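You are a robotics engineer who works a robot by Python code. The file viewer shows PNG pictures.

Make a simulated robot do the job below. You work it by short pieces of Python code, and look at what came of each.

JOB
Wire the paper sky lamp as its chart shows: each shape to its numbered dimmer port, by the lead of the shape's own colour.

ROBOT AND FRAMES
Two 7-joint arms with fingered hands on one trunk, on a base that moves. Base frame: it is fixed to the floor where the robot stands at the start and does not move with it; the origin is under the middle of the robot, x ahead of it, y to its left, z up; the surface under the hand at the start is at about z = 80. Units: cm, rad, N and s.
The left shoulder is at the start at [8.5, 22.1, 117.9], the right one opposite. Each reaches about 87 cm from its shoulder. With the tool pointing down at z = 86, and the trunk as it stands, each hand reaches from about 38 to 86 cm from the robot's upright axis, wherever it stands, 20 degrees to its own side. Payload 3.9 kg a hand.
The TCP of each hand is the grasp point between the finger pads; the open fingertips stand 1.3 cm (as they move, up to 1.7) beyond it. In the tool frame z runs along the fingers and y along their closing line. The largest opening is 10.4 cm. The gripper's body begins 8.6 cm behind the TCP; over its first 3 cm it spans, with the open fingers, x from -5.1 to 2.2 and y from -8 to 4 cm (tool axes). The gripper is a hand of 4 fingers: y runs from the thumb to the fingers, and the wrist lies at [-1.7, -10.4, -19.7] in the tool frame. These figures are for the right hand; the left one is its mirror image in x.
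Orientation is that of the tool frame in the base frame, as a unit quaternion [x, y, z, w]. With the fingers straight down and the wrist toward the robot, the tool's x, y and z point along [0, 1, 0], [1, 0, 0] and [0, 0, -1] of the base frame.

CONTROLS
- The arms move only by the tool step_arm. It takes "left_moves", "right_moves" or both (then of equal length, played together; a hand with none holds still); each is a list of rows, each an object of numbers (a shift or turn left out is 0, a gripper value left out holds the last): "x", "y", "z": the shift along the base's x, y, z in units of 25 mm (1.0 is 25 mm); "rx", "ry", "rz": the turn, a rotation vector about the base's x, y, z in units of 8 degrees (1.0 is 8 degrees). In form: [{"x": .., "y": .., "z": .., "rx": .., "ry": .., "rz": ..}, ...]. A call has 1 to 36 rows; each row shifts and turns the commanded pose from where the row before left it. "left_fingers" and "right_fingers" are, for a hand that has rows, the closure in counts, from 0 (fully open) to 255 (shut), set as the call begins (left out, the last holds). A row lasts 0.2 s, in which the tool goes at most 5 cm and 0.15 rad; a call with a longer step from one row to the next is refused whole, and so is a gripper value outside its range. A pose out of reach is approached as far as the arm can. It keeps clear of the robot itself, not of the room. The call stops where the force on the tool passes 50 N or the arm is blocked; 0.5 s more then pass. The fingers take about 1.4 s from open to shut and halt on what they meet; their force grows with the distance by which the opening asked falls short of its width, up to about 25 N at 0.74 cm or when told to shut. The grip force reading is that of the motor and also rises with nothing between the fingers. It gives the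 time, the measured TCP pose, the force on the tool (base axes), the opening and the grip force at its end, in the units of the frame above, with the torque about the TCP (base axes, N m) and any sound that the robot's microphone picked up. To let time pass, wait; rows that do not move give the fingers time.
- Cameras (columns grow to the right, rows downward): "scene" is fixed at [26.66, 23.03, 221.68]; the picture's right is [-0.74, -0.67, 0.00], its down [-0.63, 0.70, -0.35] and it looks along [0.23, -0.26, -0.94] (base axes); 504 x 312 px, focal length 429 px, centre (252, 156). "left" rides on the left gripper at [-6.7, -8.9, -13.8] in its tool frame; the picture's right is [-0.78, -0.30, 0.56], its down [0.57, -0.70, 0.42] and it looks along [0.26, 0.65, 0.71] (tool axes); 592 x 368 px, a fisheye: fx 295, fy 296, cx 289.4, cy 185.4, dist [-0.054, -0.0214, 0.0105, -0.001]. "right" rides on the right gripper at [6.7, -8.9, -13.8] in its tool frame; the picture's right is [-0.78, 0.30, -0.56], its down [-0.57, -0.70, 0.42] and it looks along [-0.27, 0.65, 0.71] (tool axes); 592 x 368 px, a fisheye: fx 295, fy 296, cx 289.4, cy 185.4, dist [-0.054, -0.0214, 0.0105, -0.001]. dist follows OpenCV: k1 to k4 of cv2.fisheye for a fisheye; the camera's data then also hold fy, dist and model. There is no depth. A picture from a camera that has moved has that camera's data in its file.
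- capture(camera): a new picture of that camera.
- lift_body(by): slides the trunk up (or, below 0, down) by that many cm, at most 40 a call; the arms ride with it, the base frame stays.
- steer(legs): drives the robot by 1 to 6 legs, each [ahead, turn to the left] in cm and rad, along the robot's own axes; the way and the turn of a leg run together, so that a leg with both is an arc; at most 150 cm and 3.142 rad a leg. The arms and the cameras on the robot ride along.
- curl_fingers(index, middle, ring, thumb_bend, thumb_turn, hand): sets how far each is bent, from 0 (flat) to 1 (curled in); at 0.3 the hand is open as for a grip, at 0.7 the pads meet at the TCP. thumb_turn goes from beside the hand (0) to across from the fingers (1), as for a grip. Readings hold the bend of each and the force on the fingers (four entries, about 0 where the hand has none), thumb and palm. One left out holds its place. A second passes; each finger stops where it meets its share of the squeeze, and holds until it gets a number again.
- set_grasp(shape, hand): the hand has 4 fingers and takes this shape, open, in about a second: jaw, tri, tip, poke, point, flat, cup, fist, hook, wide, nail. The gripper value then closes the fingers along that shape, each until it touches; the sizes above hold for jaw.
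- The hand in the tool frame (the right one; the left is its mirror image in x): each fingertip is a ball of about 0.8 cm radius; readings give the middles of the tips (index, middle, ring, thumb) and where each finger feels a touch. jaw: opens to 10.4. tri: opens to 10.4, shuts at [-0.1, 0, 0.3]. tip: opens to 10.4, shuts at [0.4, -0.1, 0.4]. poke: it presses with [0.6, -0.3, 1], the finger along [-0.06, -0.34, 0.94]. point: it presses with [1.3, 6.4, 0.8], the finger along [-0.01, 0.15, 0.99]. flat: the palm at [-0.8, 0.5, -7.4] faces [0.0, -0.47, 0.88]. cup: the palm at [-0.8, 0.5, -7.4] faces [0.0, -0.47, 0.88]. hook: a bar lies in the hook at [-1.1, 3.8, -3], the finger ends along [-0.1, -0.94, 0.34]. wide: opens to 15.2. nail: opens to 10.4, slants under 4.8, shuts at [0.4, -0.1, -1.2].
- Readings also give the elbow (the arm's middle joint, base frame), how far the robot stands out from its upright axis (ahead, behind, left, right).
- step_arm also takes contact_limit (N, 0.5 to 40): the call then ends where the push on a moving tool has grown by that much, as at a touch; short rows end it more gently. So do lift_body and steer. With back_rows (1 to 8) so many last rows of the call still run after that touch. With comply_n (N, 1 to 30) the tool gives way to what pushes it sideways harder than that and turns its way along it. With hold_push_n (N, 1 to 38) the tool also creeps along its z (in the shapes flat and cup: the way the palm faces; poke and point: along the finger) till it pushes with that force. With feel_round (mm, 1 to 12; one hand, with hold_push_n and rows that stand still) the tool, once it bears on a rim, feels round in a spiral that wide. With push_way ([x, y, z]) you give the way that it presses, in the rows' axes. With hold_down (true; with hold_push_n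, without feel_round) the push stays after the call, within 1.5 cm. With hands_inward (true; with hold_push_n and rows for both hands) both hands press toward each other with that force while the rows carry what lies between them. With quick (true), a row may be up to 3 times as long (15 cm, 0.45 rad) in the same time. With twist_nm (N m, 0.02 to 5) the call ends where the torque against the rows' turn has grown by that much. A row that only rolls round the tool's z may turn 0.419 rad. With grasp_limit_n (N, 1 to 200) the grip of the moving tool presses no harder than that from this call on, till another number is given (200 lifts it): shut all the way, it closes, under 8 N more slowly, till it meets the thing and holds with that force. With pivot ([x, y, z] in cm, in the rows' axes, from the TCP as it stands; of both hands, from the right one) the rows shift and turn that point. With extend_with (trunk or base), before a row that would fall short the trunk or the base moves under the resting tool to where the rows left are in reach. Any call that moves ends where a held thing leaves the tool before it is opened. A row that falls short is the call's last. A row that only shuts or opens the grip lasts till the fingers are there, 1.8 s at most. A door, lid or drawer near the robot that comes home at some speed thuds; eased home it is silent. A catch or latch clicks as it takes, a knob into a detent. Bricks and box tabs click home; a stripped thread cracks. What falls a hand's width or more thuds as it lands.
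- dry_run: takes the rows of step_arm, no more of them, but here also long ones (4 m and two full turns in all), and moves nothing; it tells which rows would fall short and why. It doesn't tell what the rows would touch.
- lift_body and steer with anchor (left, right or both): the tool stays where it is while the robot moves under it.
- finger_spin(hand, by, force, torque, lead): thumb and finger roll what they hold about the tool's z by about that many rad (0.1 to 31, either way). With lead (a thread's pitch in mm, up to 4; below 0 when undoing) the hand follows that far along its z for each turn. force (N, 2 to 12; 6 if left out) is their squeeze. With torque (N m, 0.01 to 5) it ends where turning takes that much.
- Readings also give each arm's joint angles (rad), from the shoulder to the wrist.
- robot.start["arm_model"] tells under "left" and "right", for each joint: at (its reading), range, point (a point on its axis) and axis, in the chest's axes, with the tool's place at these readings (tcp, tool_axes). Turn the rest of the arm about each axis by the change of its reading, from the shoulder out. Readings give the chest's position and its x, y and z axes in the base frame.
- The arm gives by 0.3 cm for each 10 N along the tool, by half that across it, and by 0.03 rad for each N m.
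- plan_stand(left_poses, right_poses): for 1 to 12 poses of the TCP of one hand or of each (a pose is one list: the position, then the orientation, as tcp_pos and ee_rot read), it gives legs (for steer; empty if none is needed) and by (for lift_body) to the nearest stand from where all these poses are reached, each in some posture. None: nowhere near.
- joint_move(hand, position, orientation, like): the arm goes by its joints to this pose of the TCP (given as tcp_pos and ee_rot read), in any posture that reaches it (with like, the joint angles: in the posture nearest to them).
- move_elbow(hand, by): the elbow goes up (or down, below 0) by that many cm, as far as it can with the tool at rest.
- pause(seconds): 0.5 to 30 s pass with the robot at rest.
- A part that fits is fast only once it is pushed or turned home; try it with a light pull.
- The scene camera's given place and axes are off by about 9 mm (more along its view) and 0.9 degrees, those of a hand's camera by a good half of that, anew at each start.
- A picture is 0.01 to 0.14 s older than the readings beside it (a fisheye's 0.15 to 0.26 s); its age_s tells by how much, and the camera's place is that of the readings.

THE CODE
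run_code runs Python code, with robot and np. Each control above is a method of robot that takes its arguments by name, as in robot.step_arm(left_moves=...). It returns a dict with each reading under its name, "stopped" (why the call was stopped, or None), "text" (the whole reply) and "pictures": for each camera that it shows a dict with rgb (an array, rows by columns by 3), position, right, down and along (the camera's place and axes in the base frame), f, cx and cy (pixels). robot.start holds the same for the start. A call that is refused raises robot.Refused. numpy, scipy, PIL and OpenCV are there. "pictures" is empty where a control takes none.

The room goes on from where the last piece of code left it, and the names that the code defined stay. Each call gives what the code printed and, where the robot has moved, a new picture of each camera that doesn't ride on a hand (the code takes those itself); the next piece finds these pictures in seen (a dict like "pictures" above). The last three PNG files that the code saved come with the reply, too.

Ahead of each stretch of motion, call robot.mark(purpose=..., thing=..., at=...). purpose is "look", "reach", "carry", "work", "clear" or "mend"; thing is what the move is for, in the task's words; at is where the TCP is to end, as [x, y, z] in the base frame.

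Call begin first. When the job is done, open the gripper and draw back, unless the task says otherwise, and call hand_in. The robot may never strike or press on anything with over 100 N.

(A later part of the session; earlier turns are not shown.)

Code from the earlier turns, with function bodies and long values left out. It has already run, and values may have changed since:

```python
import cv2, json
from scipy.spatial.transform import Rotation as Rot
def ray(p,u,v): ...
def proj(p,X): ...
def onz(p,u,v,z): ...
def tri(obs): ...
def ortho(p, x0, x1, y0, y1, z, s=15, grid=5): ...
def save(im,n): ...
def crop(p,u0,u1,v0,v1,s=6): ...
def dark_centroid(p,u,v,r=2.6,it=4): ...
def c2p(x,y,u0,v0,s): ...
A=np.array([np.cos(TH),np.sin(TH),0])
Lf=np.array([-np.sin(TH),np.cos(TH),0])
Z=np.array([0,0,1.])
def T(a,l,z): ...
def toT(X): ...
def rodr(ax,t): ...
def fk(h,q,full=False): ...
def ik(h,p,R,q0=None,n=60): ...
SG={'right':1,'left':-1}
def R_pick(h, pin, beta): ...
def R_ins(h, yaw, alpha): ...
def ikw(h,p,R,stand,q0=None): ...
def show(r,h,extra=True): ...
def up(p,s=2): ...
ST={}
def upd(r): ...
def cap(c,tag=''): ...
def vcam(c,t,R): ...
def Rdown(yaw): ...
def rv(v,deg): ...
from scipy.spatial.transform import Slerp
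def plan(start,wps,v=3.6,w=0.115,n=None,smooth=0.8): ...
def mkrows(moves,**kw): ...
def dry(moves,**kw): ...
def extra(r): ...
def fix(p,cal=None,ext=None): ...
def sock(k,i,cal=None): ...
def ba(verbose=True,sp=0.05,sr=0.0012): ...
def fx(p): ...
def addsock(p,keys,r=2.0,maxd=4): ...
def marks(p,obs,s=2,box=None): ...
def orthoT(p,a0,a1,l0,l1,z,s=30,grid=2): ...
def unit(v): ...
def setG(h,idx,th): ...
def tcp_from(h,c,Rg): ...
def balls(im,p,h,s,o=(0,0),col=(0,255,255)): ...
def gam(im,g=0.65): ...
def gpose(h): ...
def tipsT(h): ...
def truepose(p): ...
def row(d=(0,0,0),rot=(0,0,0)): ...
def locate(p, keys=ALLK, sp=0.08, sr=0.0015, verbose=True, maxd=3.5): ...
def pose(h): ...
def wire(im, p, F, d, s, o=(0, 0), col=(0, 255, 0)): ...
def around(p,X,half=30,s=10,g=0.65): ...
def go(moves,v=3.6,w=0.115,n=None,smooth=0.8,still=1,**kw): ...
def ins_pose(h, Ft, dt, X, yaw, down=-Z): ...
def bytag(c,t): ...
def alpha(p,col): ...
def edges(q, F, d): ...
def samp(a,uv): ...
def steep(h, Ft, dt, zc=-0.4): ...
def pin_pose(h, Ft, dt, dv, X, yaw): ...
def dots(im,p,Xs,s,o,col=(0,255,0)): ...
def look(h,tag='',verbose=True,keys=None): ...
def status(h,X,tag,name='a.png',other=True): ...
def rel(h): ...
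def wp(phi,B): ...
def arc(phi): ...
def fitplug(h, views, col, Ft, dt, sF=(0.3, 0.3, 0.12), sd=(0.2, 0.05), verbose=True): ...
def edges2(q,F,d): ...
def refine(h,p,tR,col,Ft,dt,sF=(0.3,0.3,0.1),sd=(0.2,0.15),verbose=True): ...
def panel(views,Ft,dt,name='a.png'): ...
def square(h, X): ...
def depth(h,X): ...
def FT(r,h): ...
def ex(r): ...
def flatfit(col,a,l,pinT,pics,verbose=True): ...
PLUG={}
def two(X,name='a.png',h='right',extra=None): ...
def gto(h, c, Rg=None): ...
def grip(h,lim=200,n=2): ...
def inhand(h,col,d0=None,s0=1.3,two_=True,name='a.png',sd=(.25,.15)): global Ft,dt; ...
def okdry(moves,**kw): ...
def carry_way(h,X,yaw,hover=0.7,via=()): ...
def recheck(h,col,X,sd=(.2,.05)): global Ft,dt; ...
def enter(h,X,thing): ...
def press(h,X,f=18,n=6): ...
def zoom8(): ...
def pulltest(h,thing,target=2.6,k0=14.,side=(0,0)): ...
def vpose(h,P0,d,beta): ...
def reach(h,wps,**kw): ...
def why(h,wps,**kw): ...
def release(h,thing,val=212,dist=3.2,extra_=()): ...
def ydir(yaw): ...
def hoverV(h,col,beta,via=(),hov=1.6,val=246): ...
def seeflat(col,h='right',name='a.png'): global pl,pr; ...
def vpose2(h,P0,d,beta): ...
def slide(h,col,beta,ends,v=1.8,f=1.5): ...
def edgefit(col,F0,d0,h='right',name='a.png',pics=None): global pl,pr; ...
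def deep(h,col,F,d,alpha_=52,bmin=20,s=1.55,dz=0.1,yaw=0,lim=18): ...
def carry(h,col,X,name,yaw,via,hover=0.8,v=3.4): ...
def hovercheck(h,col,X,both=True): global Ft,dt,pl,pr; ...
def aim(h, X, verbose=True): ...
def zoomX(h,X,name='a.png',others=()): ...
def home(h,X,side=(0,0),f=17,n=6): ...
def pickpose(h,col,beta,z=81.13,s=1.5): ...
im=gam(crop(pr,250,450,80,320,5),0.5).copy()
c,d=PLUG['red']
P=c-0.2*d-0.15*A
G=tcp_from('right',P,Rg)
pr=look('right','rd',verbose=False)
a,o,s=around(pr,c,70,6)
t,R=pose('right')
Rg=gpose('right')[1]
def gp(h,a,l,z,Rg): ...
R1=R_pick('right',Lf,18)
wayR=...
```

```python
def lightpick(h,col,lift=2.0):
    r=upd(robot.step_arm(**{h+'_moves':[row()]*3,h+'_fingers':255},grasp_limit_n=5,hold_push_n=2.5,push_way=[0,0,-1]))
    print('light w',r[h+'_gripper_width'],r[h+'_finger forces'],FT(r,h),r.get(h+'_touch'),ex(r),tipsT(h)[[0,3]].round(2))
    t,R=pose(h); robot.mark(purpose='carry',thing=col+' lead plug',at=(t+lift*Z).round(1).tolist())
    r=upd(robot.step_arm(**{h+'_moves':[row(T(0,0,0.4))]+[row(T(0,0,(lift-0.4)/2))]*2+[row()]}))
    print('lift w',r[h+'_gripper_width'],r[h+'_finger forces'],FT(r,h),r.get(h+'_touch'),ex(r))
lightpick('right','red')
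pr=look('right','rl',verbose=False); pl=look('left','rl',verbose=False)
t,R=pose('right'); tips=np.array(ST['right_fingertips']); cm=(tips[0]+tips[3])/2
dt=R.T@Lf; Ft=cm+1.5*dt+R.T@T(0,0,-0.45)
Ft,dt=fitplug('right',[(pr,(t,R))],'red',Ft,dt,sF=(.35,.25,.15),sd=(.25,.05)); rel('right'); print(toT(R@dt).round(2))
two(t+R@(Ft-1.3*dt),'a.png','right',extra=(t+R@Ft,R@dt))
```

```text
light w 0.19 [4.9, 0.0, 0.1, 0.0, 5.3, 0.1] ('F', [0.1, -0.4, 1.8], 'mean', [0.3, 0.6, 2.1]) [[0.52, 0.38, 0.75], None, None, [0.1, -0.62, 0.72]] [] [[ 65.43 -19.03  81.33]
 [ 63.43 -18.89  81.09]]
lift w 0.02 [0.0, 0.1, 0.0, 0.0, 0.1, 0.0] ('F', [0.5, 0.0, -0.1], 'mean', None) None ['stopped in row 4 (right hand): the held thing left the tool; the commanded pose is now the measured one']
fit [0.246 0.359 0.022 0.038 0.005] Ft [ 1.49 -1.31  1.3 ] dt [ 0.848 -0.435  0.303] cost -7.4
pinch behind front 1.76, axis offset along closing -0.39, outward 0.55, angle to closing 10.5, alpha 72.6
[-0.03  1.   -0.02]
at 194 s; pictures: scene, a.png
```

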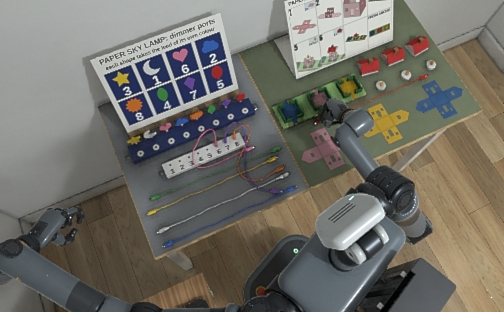

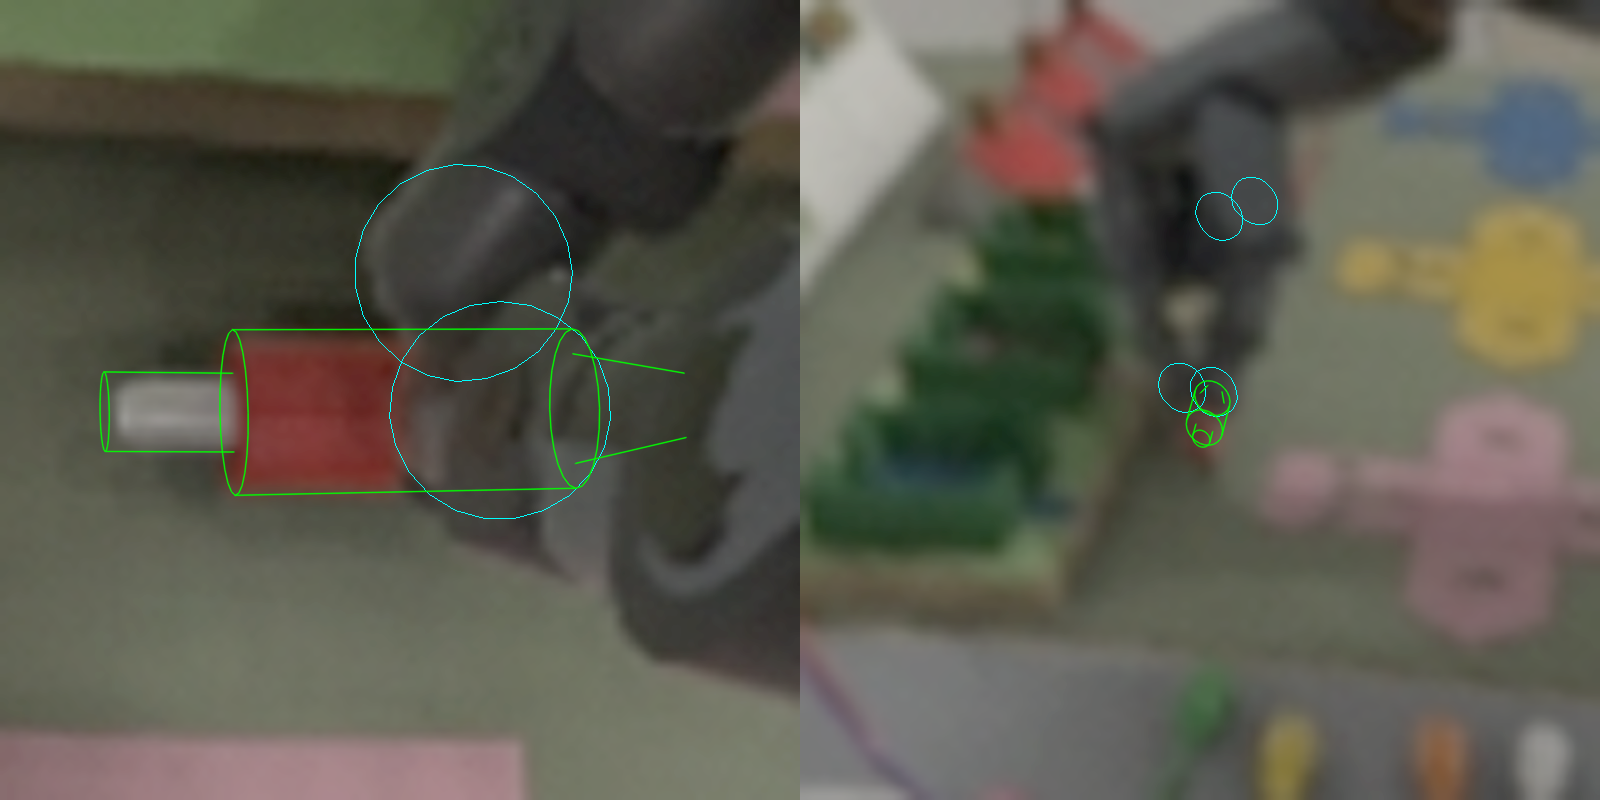

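```python
PLUG['red']=flatfit('red',64.7,-18.85,(0,1),[pr]); c,d=PLUG['red']
t,R=pose('right'); P0=c-2.0*d; P0[2]=81.22; V=vpose('right',P0,d,17)
robot.mark(purpose='mend',thing='red lead plug',at=V[0].round(1).tolist())
r=go({'right':[(t+0.3*Z-0.8*d,V[1]),(V[0]+0.8*Z,V[1])]},v=0.8,still=2,right_fingers=246)
pr=look('right','rv',verbose=False)
PLUG['red']=flatfit('red',*toT(c)[:2],(0,1),[pr]); c,d=PLUG['red']
a,o,s=around(pr,c,70,6); save(balls(wire(a,pr,c+1.3*d,d,s,o),pr,'right',s,o),'a.png'); print(tipsT('right').round(2),ST['right_fingertips'])
```

```text
red centre [ 64.57 -18.94  80.68] dir [-0.017  1.     0.   ] cost -11.8
right rows 7 err [-0.01 -0.   -0.15] rot 0.006 w 0.51 ff [0.0, 0.0, 0.0, 0.0, 0.0, 0.1] F [-0.2, 1.0, -0.4]
red centre [ 64.57 -18.88  80.68] dir [-0.02  1.    0.  ] cost -19.8
[[ 65.65 -20.92  81.86]
 [ 63.5  -23.64  86.13]
 [ 62.34 -25.37  86.32]
 [ 63.48 -20.79  81.85]] [[0.8, 0.85, 0.41], [-1.11, -0.29, -4.62], [-3.01, -0.7, -5.4], [0.08, -1.19, 0.3]]
at 196 s; pictures: scene, a.png
```

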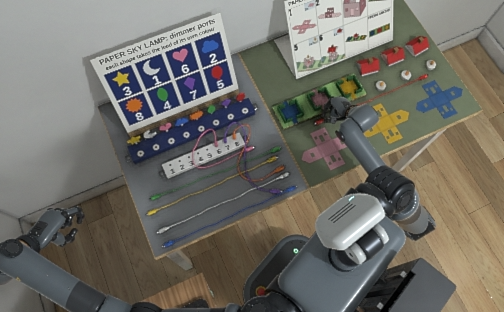

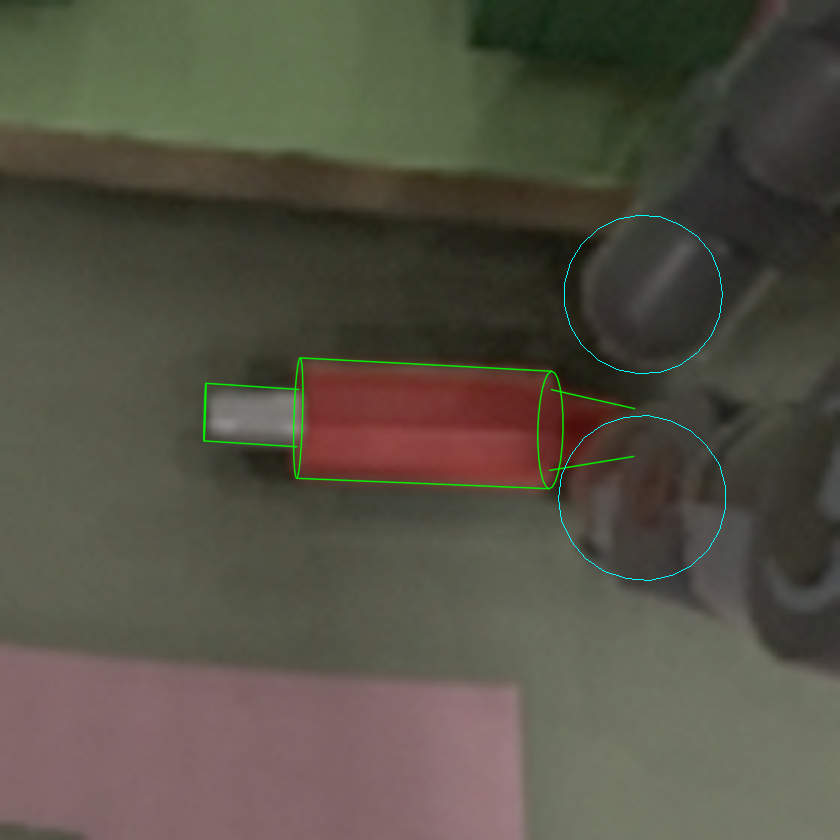

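```python
ends=[(T(64.4,-14.4,81.22),ydir(-8),17),(T(62.2,-9.6,81.22),ydir(-14),14)]
Rn=Rdown(0); Nn=(T(61.8,-8,80.6),rodr(Z,np.radians(14+8))@Rn)
V0=vpose2('right',c-2.0*d+0.54*Z,d,17)
print(why('right',[V0]+[vpose2('right',*e) for e in ends]+[(Nn[0]+7*Z,Nn[1]),Nn]), toT(Nn[1].T).round(2))
r=slide('right','red',17,ends)
pr=look('right','rs',verbose=False); pl=look('left','rs',verbose=False)
PLUG['red']=flatfit('red',61.9,-8.0,(-0.2,1),[pr]); c,d=PLUG['red']
a,o,s=around(pr,c,90,5); save(balls(wire(a,pr,c+1.3*d,d,s,o),pr,'right',s,o),'a.png')
save(gam(orthoT(pr,52,72,-18,6,80.4,s=40,grid=1),0.7),'b.png')
```

```text
(13, 'every row is in reach') [[-0.37  0.93  0.  ]
 [ 0.93  0.37  0.  ]
 [ 0.    0.   -1.  ]]
right rows 3 err [-0.    0.05  0.01] rot 0.008 w 0.51 ff [0.0, 0.1, 0.0, 0.0, 0.0, 0.0] F [0.2, -0.3, 0.6]
right rows 10 err [-0.08 -0.   -0.24] rot 0.006 w 0.32 ff [0.2, 0.0, 0.0, 0.0, 2.6, 0.1] F [-1.6, 0.4, 2.3]
[[63.13 -9.51 81.01]
 [61.05 -9.78 80.99]]
red centre [61.85 -8.09 80.68] dir [-0.16   0.987  0.   ] cost -17.4
at 199 s; pictures: scene, a.png, b.png
```

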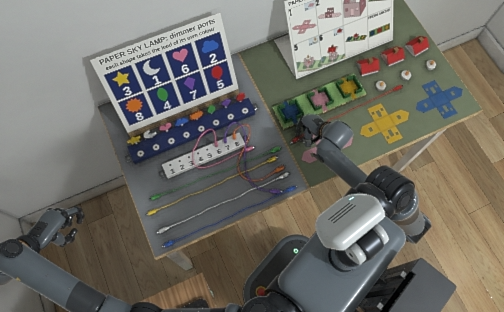

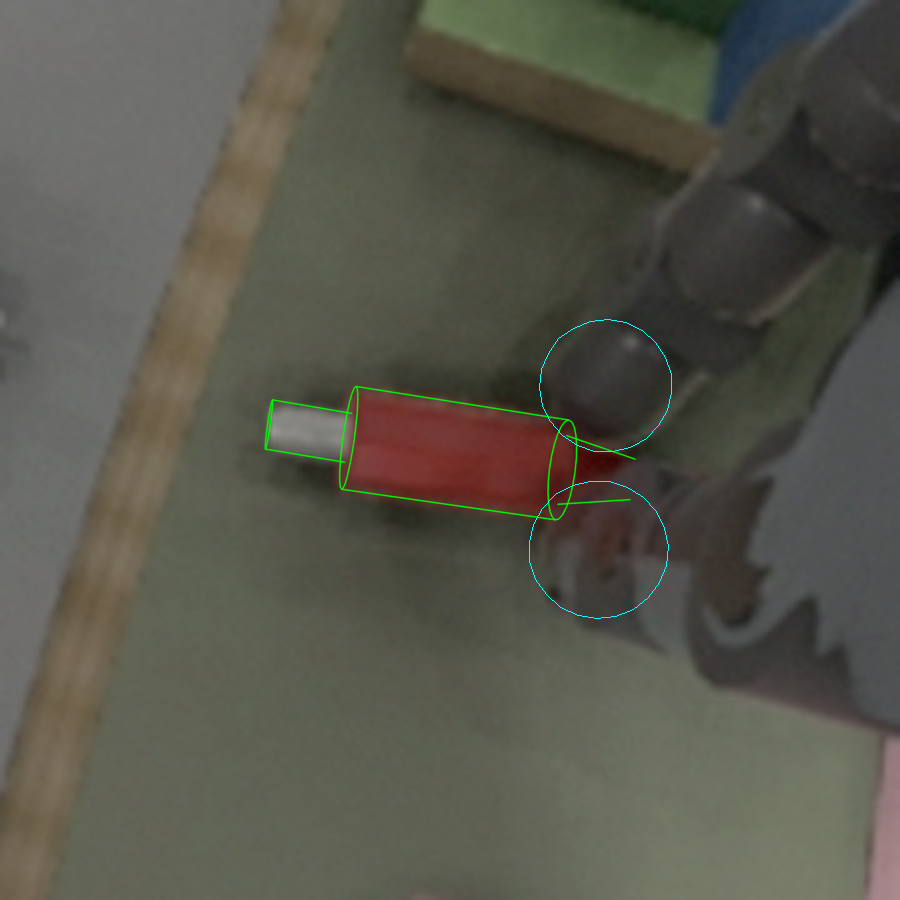

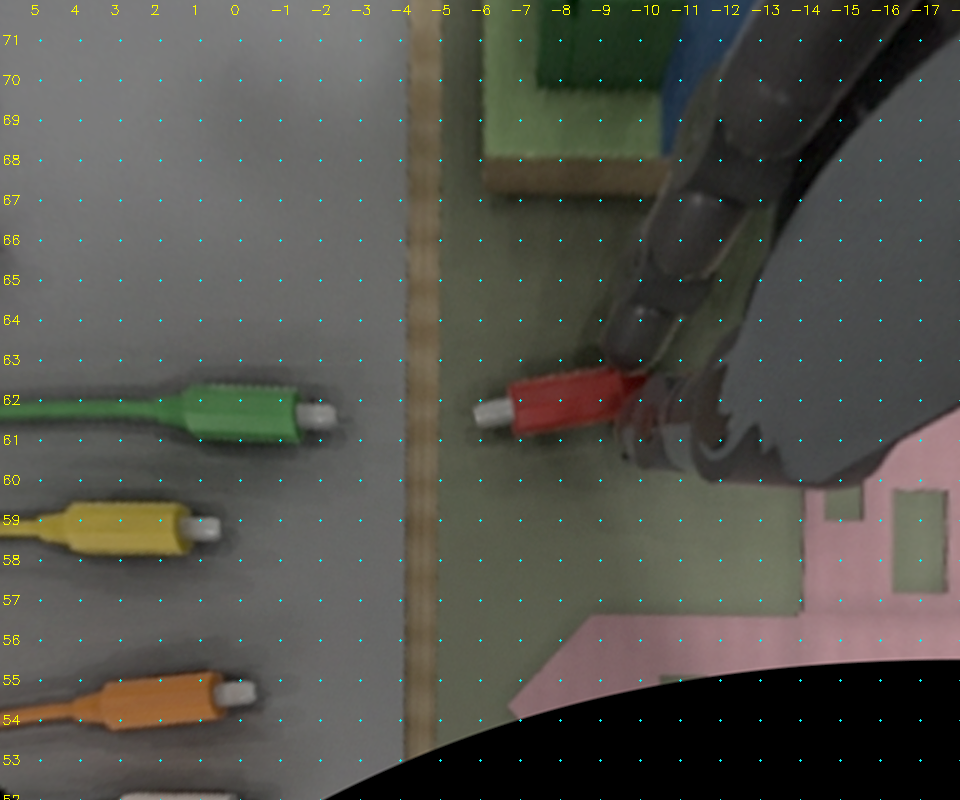

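```python
c,d=PLUG['red']; t,R=pose('right')
def R_nail(h,d,skew=10,beta=0):
    Rg=R_pick(h,d,beta); return Rg@rodr(Z,np.radians(SG[h]*skew))
Rn=R_nail('right',d,10,4); print(toT(Rn.T).round(2))
H=(c+T(0,0,5.2)-Rn@np.array([0.4,-0.1,0]),Rn)
robot.mark(purpose='reach',thing='red lead plug',at=(H[0]-5.5*Z).round(1).tolist())
if okdry({'right':[(t+1.5*Z,R),H,(H[0]-5.5*Z,Rn)]}):
    r=go({'right':[(t+1.5*Z,R),H]},v=2,still=0)
    r=upd(robot.set_grasp(shape='nail',hand='right')); print(ex(r),r['right_gripper_width'])
    r=go({'right':[(H[0]-2.4*Z,Rn)]},n=5,still=3,right_fingers=195)
    pr=look('right','rn',verbose=False); pl=look('left','rn',verbose=False)
    PLUG['red']=flatfit('red',*toT(c)[:2],toT(d)[:2],[pr]); c,d=PLUG['red']
    a,o,s=around(pr,c+2*Z,110,4); save(balls(wire(a,pr,c+1.3*d,d,s,o),pr,'right',s,o),'a.png'); print(tipsT('right').round(2),ST['right_fingertips'])
    a,o,s=around(pl,c+2*Z,40,10); save(balls(a,pl,'right',s,o),'b.png')
```

```text
[[ 0.01  1.    0.07]
 [ 1.   -0.01 -0.01]
 [-0.01  0.07 -1.  ]]
right rows 5 err [ 0.03  0.17 -0.13] rot 0.009 w 0.39 ff [0.1, 0.0, 0.0, 0.0, 0.0, 0.1] F [0.3, -0.9, 0.5]
[] 9.71
right rows 8 err [0.05 0.02 0.17] rot 0.005 w 2.39 ff [0.0, 0.0, 0.0, 0.0, 0.1, 0.0] F [0.3, 0.4, -0.9]
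red centre [61.91 -7.87 80.68] dir [-0.159  0.987  0.   ] cost -20.5
[[ 63.71  -7.78  84.85]
 [ 61.58  -9.87  88.11]
 [ 61.27 -11.89  88.89]
 [ 59.71  -8.53  84.92]] [[0.86, 1.74, -1.2], [-1.02, -0.42, -4.57], [-2.99, -0.72, -5.48], [0.07, -2.25, -1.26]]
at 204 s; pictures: scene, a.png, b.png
```

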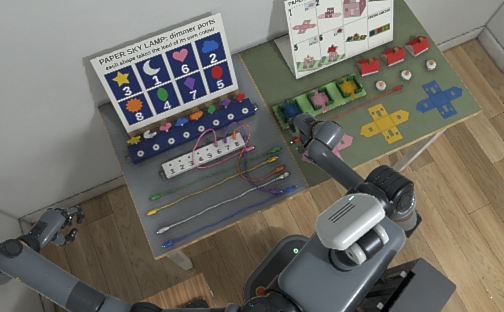

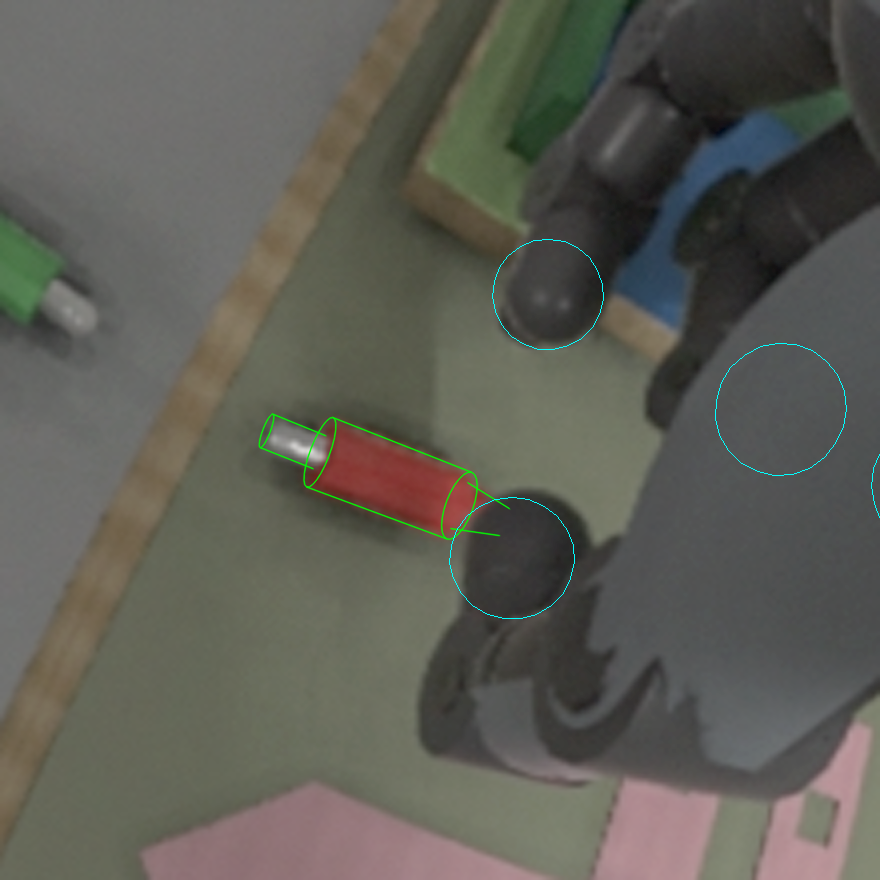

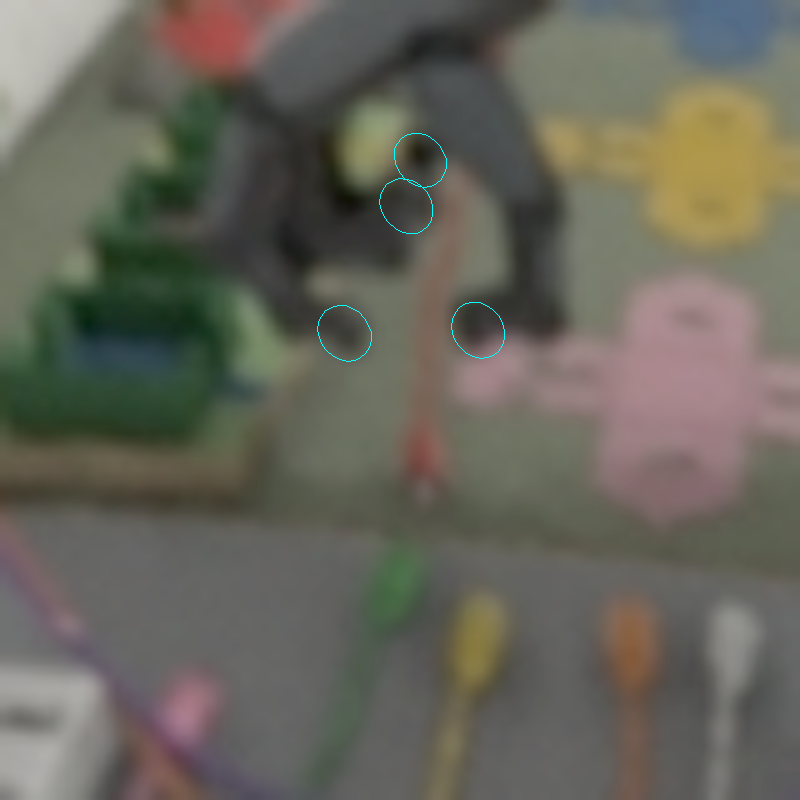

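```python
t,R=pose('right'); Rn=R_nail('right',d,12,3); m=np.array([0.42,-0.15,-1.23]); P=c.copy(); P[2]=81.2
r=go({'right':[(P+1.2*Z-Rn@m,Rn),(P-Rn@m,Rn)]},v=1.0,smooth=0.3,still=0,contact_limit=3)
r=upd(robot.step_arm(right_moves=[row()]*4,hold_push_n=3)); print(FT(r,'right'),r['right_finger forces'],r.get('right_touch'),tipsT('right')[[0,3]].round(2))
r=upd(robot.step_arm(right_moves=[row()]*2,right_fingers=255,grasp_limit_n=5,hold_push_n=3)); print(r['right_gripper_width'],FT(r,'right'),r['right_finger forces'],r.get('right_touch'),tipsT('right')[[0,3]].round(2),r['right_fingertips'],ex(r))
t,R=pose('right'); robot.mark(purpose='carry',thing='red lead plug',at=(t+2.4*Z).round(1).tolist())
r=upd(robot.step_arm(right_moves=[row(T(0,0,0.8))]*3+[row()]*2)); print(r['right_gripper_width'],FT(r,'right'),r['right_finger forces'],r.get('right_touch'),r['right_fingertips'],ex(r))
pr=look('right','rn2',verbose=False); pl=look('left','rn2',verbose=False)
t,R=pose('right'); tips=np.array(ST['right_fingertips']); cm=(tips[0]+tips[3])/2
dt=R.T@d; Ft=cm+1.3*dt
Ft,dt=fitplug('right',[(pr,(t,R))],'red',Ft,dt,sF=(.35,.25,.2),sd=(.25,.05)); rel('right'); print(toT(R@dt).round(2))
two(t+R@(Ft-1.3*dt),'a.png','right',extra=(t+R@Ft,R@dt))
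```

```text
right rows 6 err [ 0.04  0.12 -0.13] rot 0.008 w 2.49 ff [0.0, 0.0, 0.0, 0.1, 0.0, 0.0] F [0.0, 0.0, 0.3]
('F', [0.3, 0.2, 2.4], 'mean', [0.2, 0.0, 0.9]) [1.8, 0.1, 0.1, 0.0, 1.0, 0.0] [[0.76, 1.76, -0.48], None, None, [0.1, -1.98, -0.46]] [[64.   -7.5  80.79]
 [59.79 -8.05 80.84]]
0.96 ('F', [-0.2, 0.8, 3.4], 'mean', [0.4, 0.1, 3.0]) [2.8, 0.0, 0.0, 0.0, 2.7, 0.0] [[0.72, 0.58, -0.83], None, None, [0.3, -1.0, -0.74]] [[62.95 -7.44 80.82]
 [60.55 -8.15 80.93]] [[0.83, 0.88, -1.22], [-1.13, -0.34, -4.66], [-2.95, -0.72, -5.49], [0.01, -1.48, -1.35]] []
0.61 ('F', [0.2, -0.3, 0.3], 'mean', [-0.2, 0.2, 0.0]) [4.7, 0.0, 0.0, 0.0, 4.5, 0.1] [[0.58, 0.18, -1.25], None, None, [0.28, -0.77, -1.19]] [[0.87, 0.77, -1.28], [-1.09, -0.28, -5.54], [-3.01, -0.59, -6.25], [0.04, -1.46, -1.29]] []
fit [-0.133  0.071  0.171  0.059 -0.006] Ft [ 1.49 -0.63 -1.02] dt [ 0.961 -0.264  0.084] cost -11.2
pinch behind front 1.10, axis offset along closing -0.00, outward 0.17, angle to closing 5.1, alpha 85.2
[-0.21  0.98 -0.02]
at 210 s; pictures: scene, a.png
```

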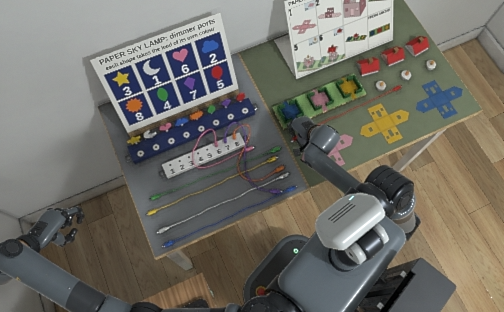

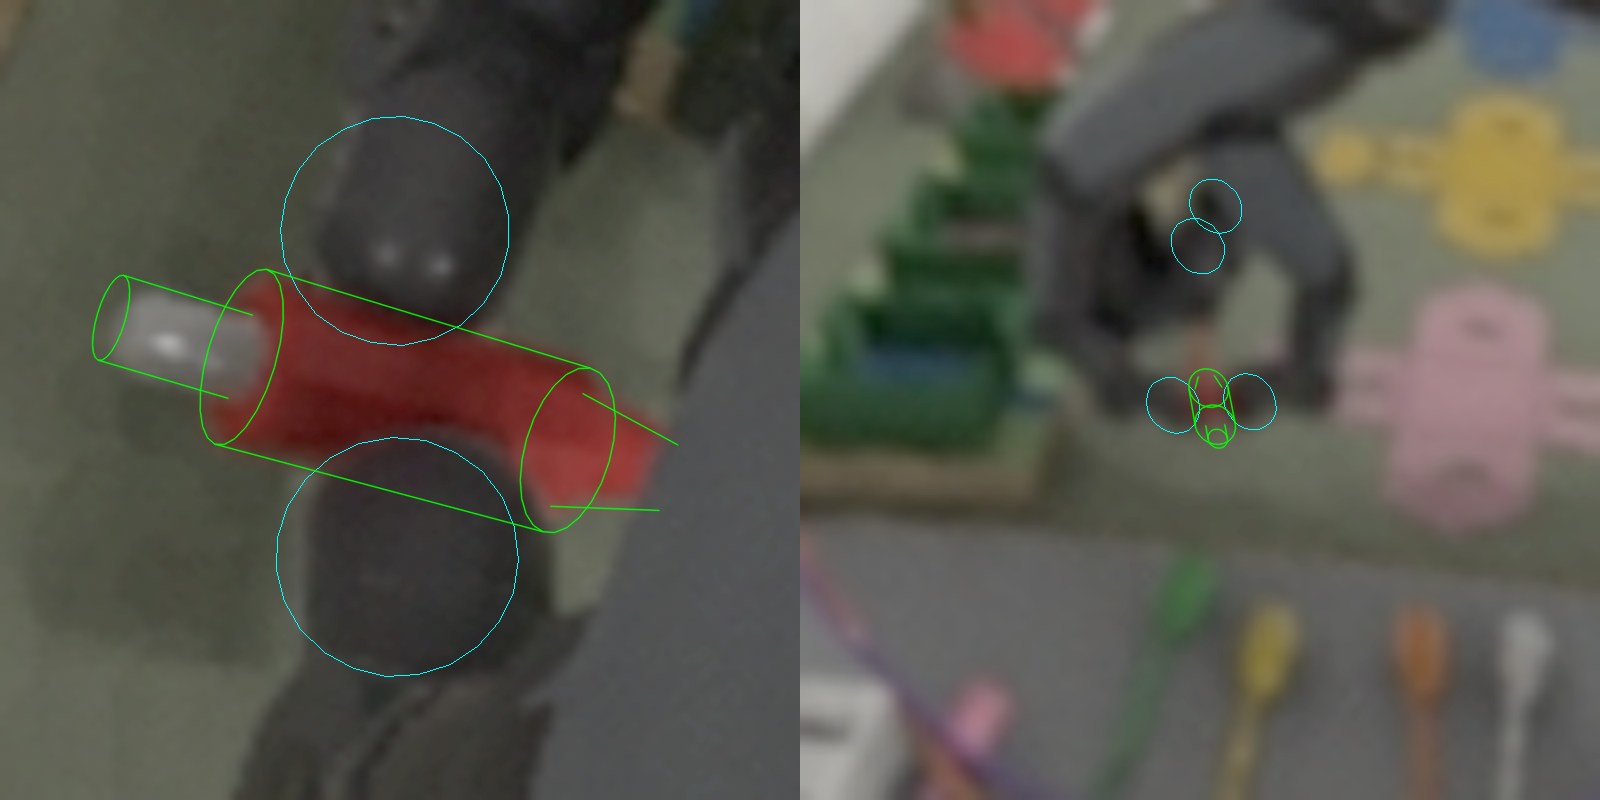

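```python
t,R=pose('right')
Rq=Rot.align_vectors([Lf],[R@dt])[0].as_matrix()@R
def plugat(F,R_): return (F-R_@Ft,R_)
Fend=T(69.4,40.8,83.0)
way=[plugat(T(62.3,-2,87),Rq),plugat(T(64,9,90.5),Rq),plugat(T(65,27,90.5),Rq),plugat(T(68.6,38,87),Rq),plugat(Fend+1.2*Z,Rq)]
print(why('right',way+[plugat(Fend,Rq),gp('right',69.4,39.2,82.8,R_pick('right',Lf,25))]))
if okdry({'right':way}):
    robot.mark(purpose='carry',thing='red lead plug (to the end of the dimmer for a deep pinch)',at=plugat(Fend,Rq)[0].round(1).tolist())
    r=go({'right':way},v=3.0,still=2)
    pr=look('right','rc'); pl=look('left','rc'); t,R=pose('right')
    Ft,dt=fitplug('right',[(pr,(t,R)),(pl,(t,R))],'red',Ft,dt,sF=(.25,.25,.2),sd=(.2,.15)); rel('right'); print(toT(t+R@Ft).round(2),toT(R@dt).round(2))
    two(t+R@(Ft-1.3*dt),'a.png','right',extra=(t+R@Ft,R@dt))
    save(gam(orthoT(pr,65,75,33,44,82.4,s=60,grid=1),0.7),'b.png')
    save(gam(crop(pl,250,550,0,230,4),0.7),'c.png')
```

```text
(20, 'every row is in reach')
right rows 21 err [ 0.11 -0.22 -0.15] rot 0.012 w 0.61 ff [4.1, 0.0, 0.0, 0.1, 3.9, 0.1] F [0.6, 0.8, 0.3]
located right ['L0'] max 0.02 [ 0.116 -0.103 -0.009  0.001  0.     0.   ]
located left ['L0', 'L1'] max 0.04 [ 0.005 -0.014  0.002  0.     0.    -0.   ]
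fit [ 0.002  0.043 -0.052 -0.008  0.015] Ft [ 1.51 -0.68 -1.03] dt [ 0.964 -0.25   0.094] cost -11.8
pinch behind front 1.17, axis offset along closing 0.01, outward 0.14, angle to closing 7.3, alpha 85.2
[69.43 40.67 84.02] [ 0.01  1.   -0.02]
at 214 s; pictures: scene, a.png, b.png, c.png
```

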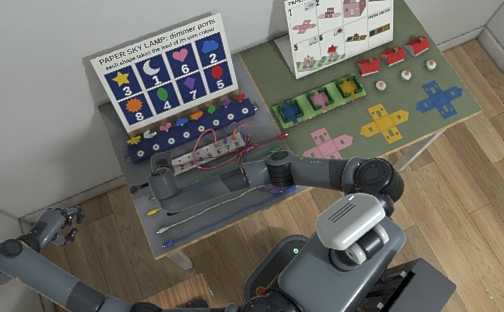

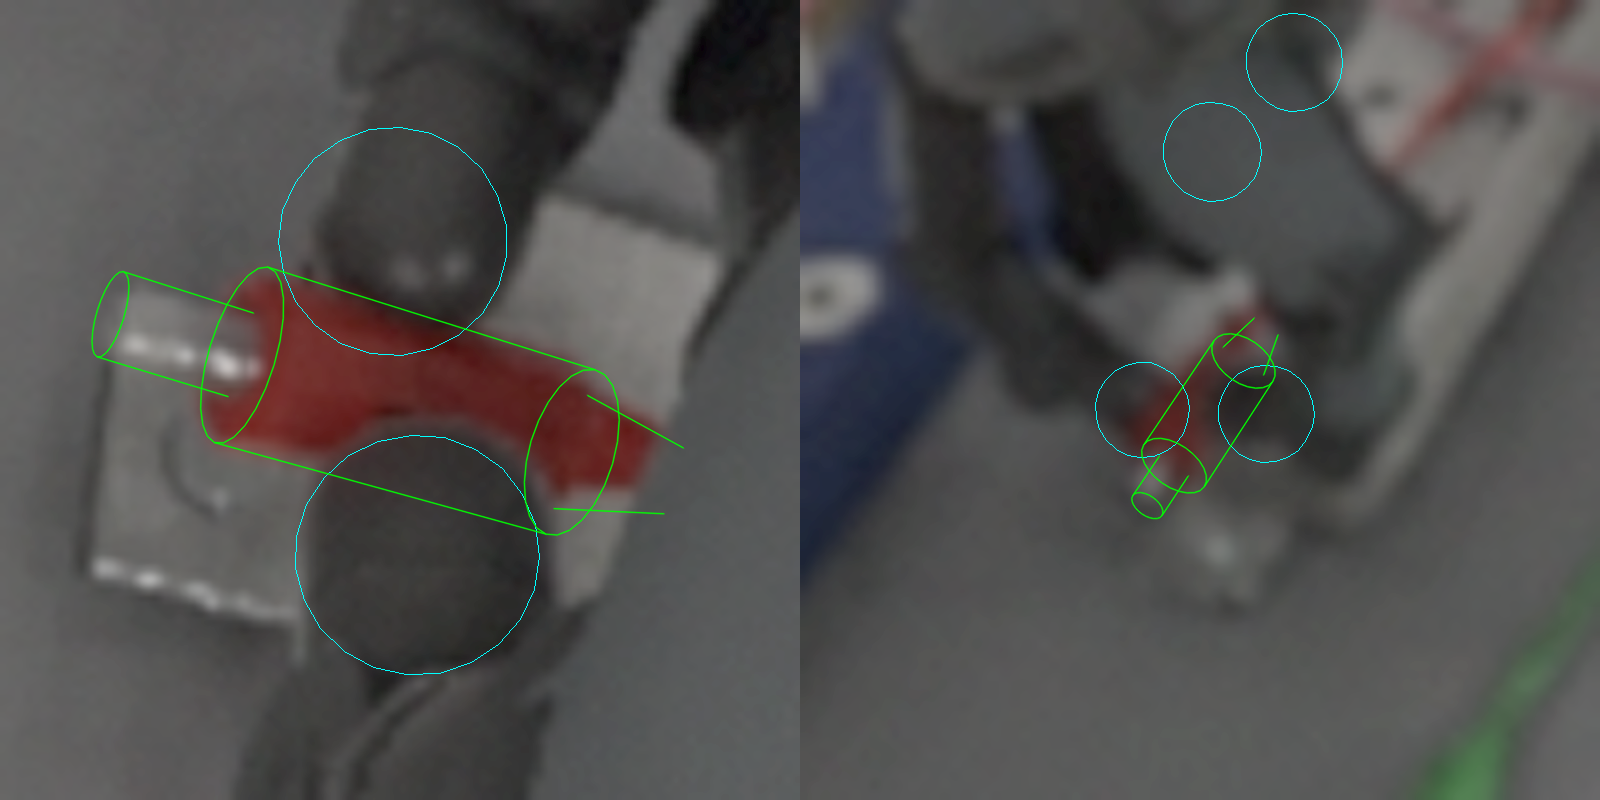

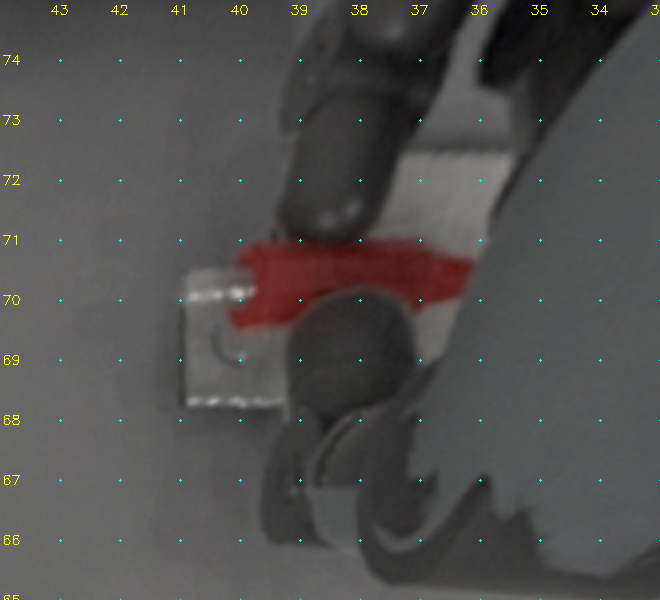

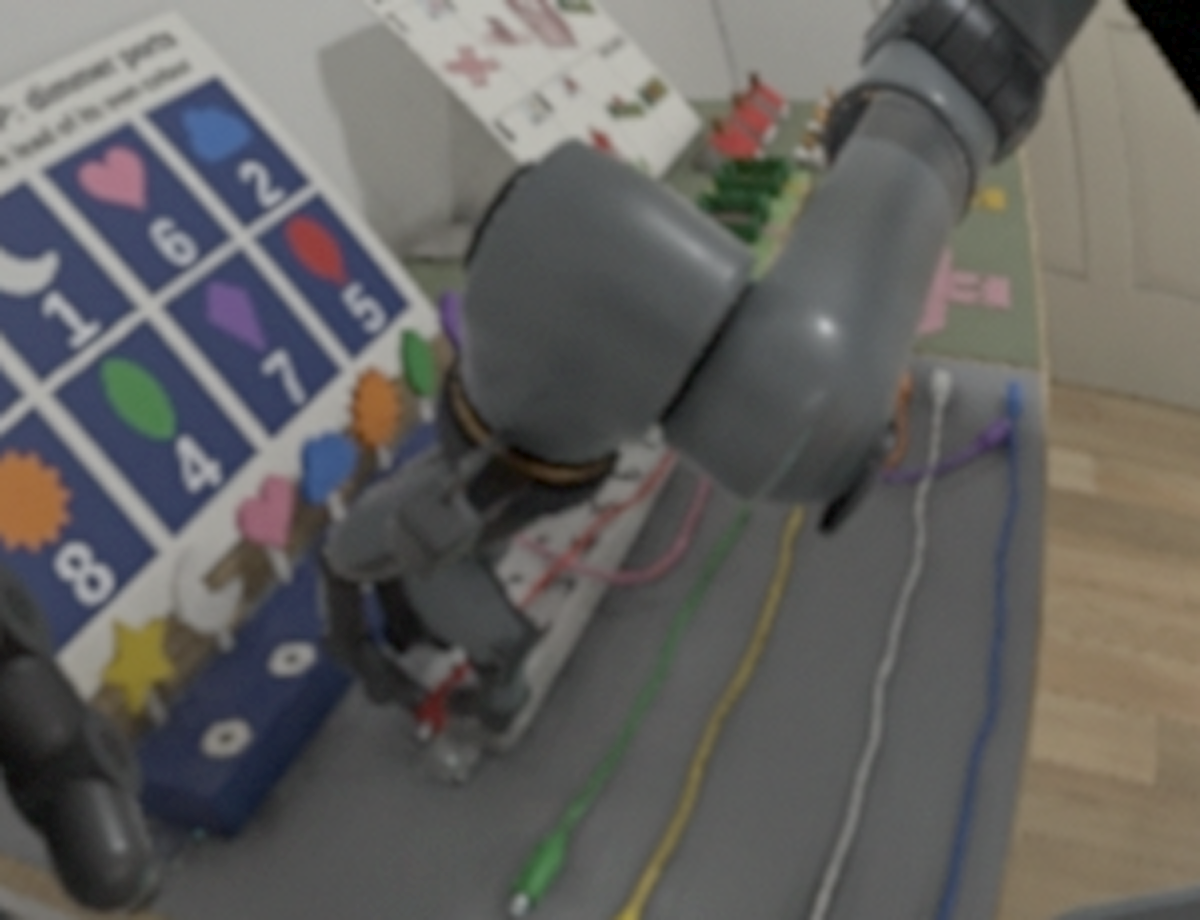

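```python
t,R=pose('right'); Fn=t+R@Ft
r=go({'right':[(t+(Fend+T(0,-0.05,-0.05)-Fn),R)]},v=0.5,still=1,contact_limit=2)
t,R=pose('right'); print(toT(t+R@Ft).round(2))
r=upd(robot.step_arm(right_moves=[row()]*3,right_fingers=200)); print(r['right_gripper_width'],ex(r))
Fe,de=edgefit('red',t+R@Ft,R@dt)
```

```text
right rows 5 err [0.1  0.24 0.1 ] rot 0.003 w 0.61 ff [4.2, 0.0, 0.0, 0.0, 3.8, 0.0] F [0.3, 0.0, 0.0]
[69.5  41.   83.05]
2.22 []
fit [ 0.276  0.286  0.719  0.091 -0.107] Ft [79.89 10.3  82.41] dt [0.289 0.957 0.032] cost -17.0
front [69.46 40.88 82.22] dir [-0.099  0.995  0.008] droop -0.5
at 217 s; pictures: scene, a.png
```

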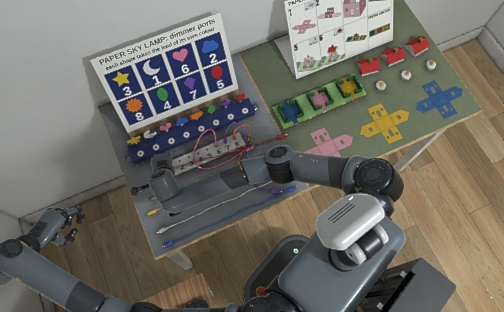

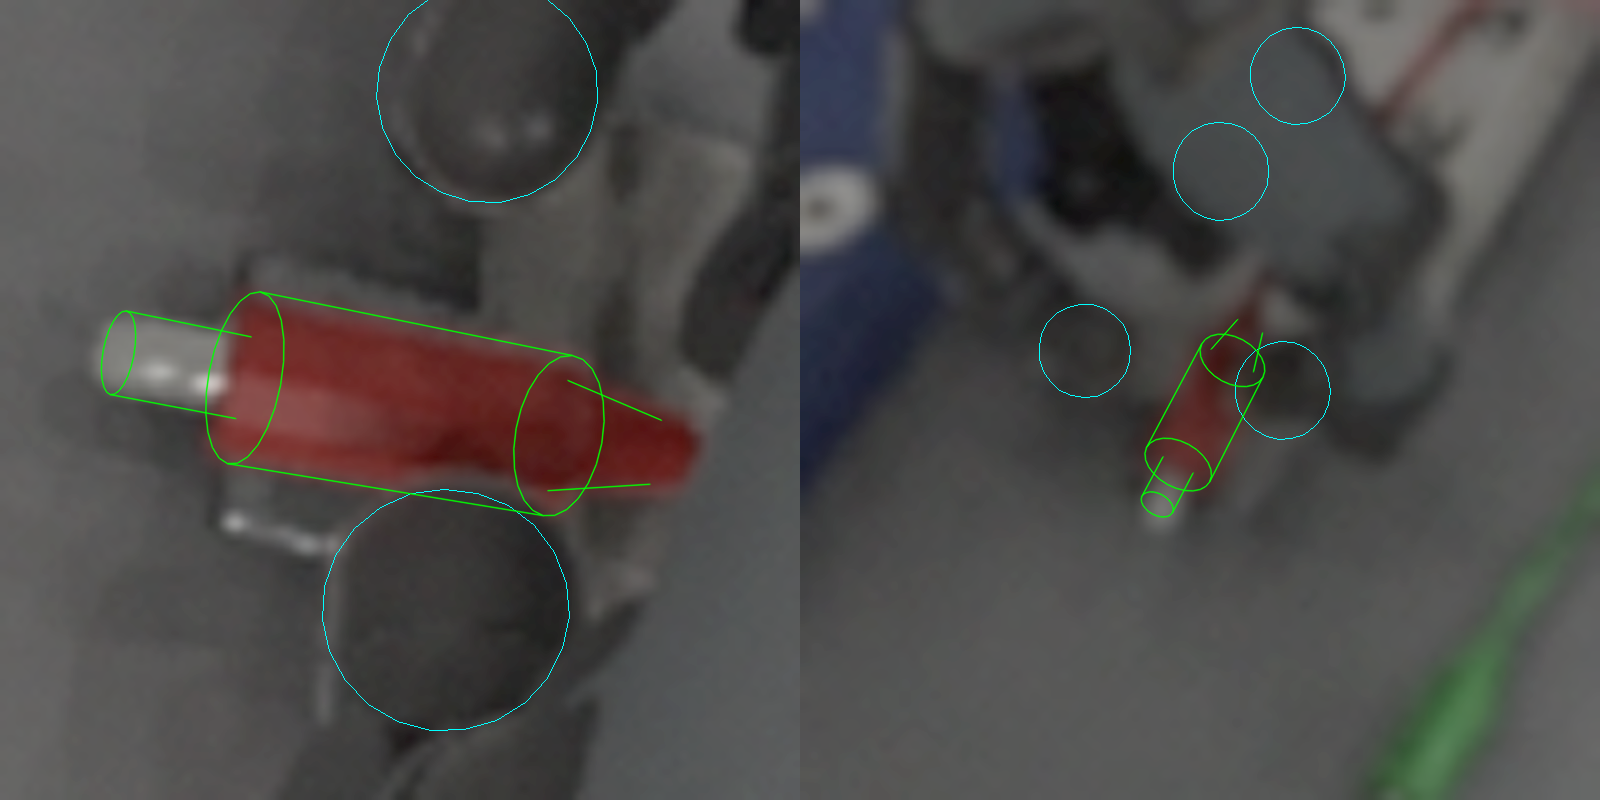

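```python
t,R=pose('right')
Hh=gp('right',69.4,39.2,84.2,R_pick('right',Lf,20))
robot.mark(purpose='reach',thing='red lead plug',at=(Hh[0]-1.8*Z).round(1).tolist())
r=go({'right':[(t+2.6*Z,Slerp([0,1],Rot.from_matrix([R,Hh[1]]))(0.4).as_matrix())]},v=1.5,still=0)
r=upd(robot.set_grasp(shape='tip',hand='right')); print(ex(r),r['right_gripper_width'],r['right_finger forces'])
r=go({'right':[Hh]},n=5,still=3,right_fingers=200)
best=None
d0=unit(ydir(-5)*np.cos(0.45)-Z*np.sin(0.45)); F0=T(69.5,38.4,82.85)+2.6*d0
Fe,de=edgefit('red',F0,d0)
```

```text
right rows 4 err [ 0.15 -0.16 -0.12] rot 0.004 w 2.22 ff [0.1, 0.0, 0.1, 0.0, 0.0, 0.0] F [0.5, -0.1, 0.0]
[] 9.07 [0.0, 0.1, 0.0, 0.0, 0.1, 0.0]
right rows 8 err [-0.21  0.13  0.02] rot 0.007 w 2.02 ff [0.0, 0.0, 0.1, 0.0, 0.1, 0.0] F [0.5, -0.1, -0.3]
fit [ 0.006 -0.183  0.267 -0.154 -0.255] Ft [80.09 10.11 81.87] dt [ 0.366  0.916 -0.166] cost -23.7
front [69.62 40.82 81.9 ] dir [-0.053  0.996 -0.079] droop 4.5
at 221 s; pictures: scene, a.png
```

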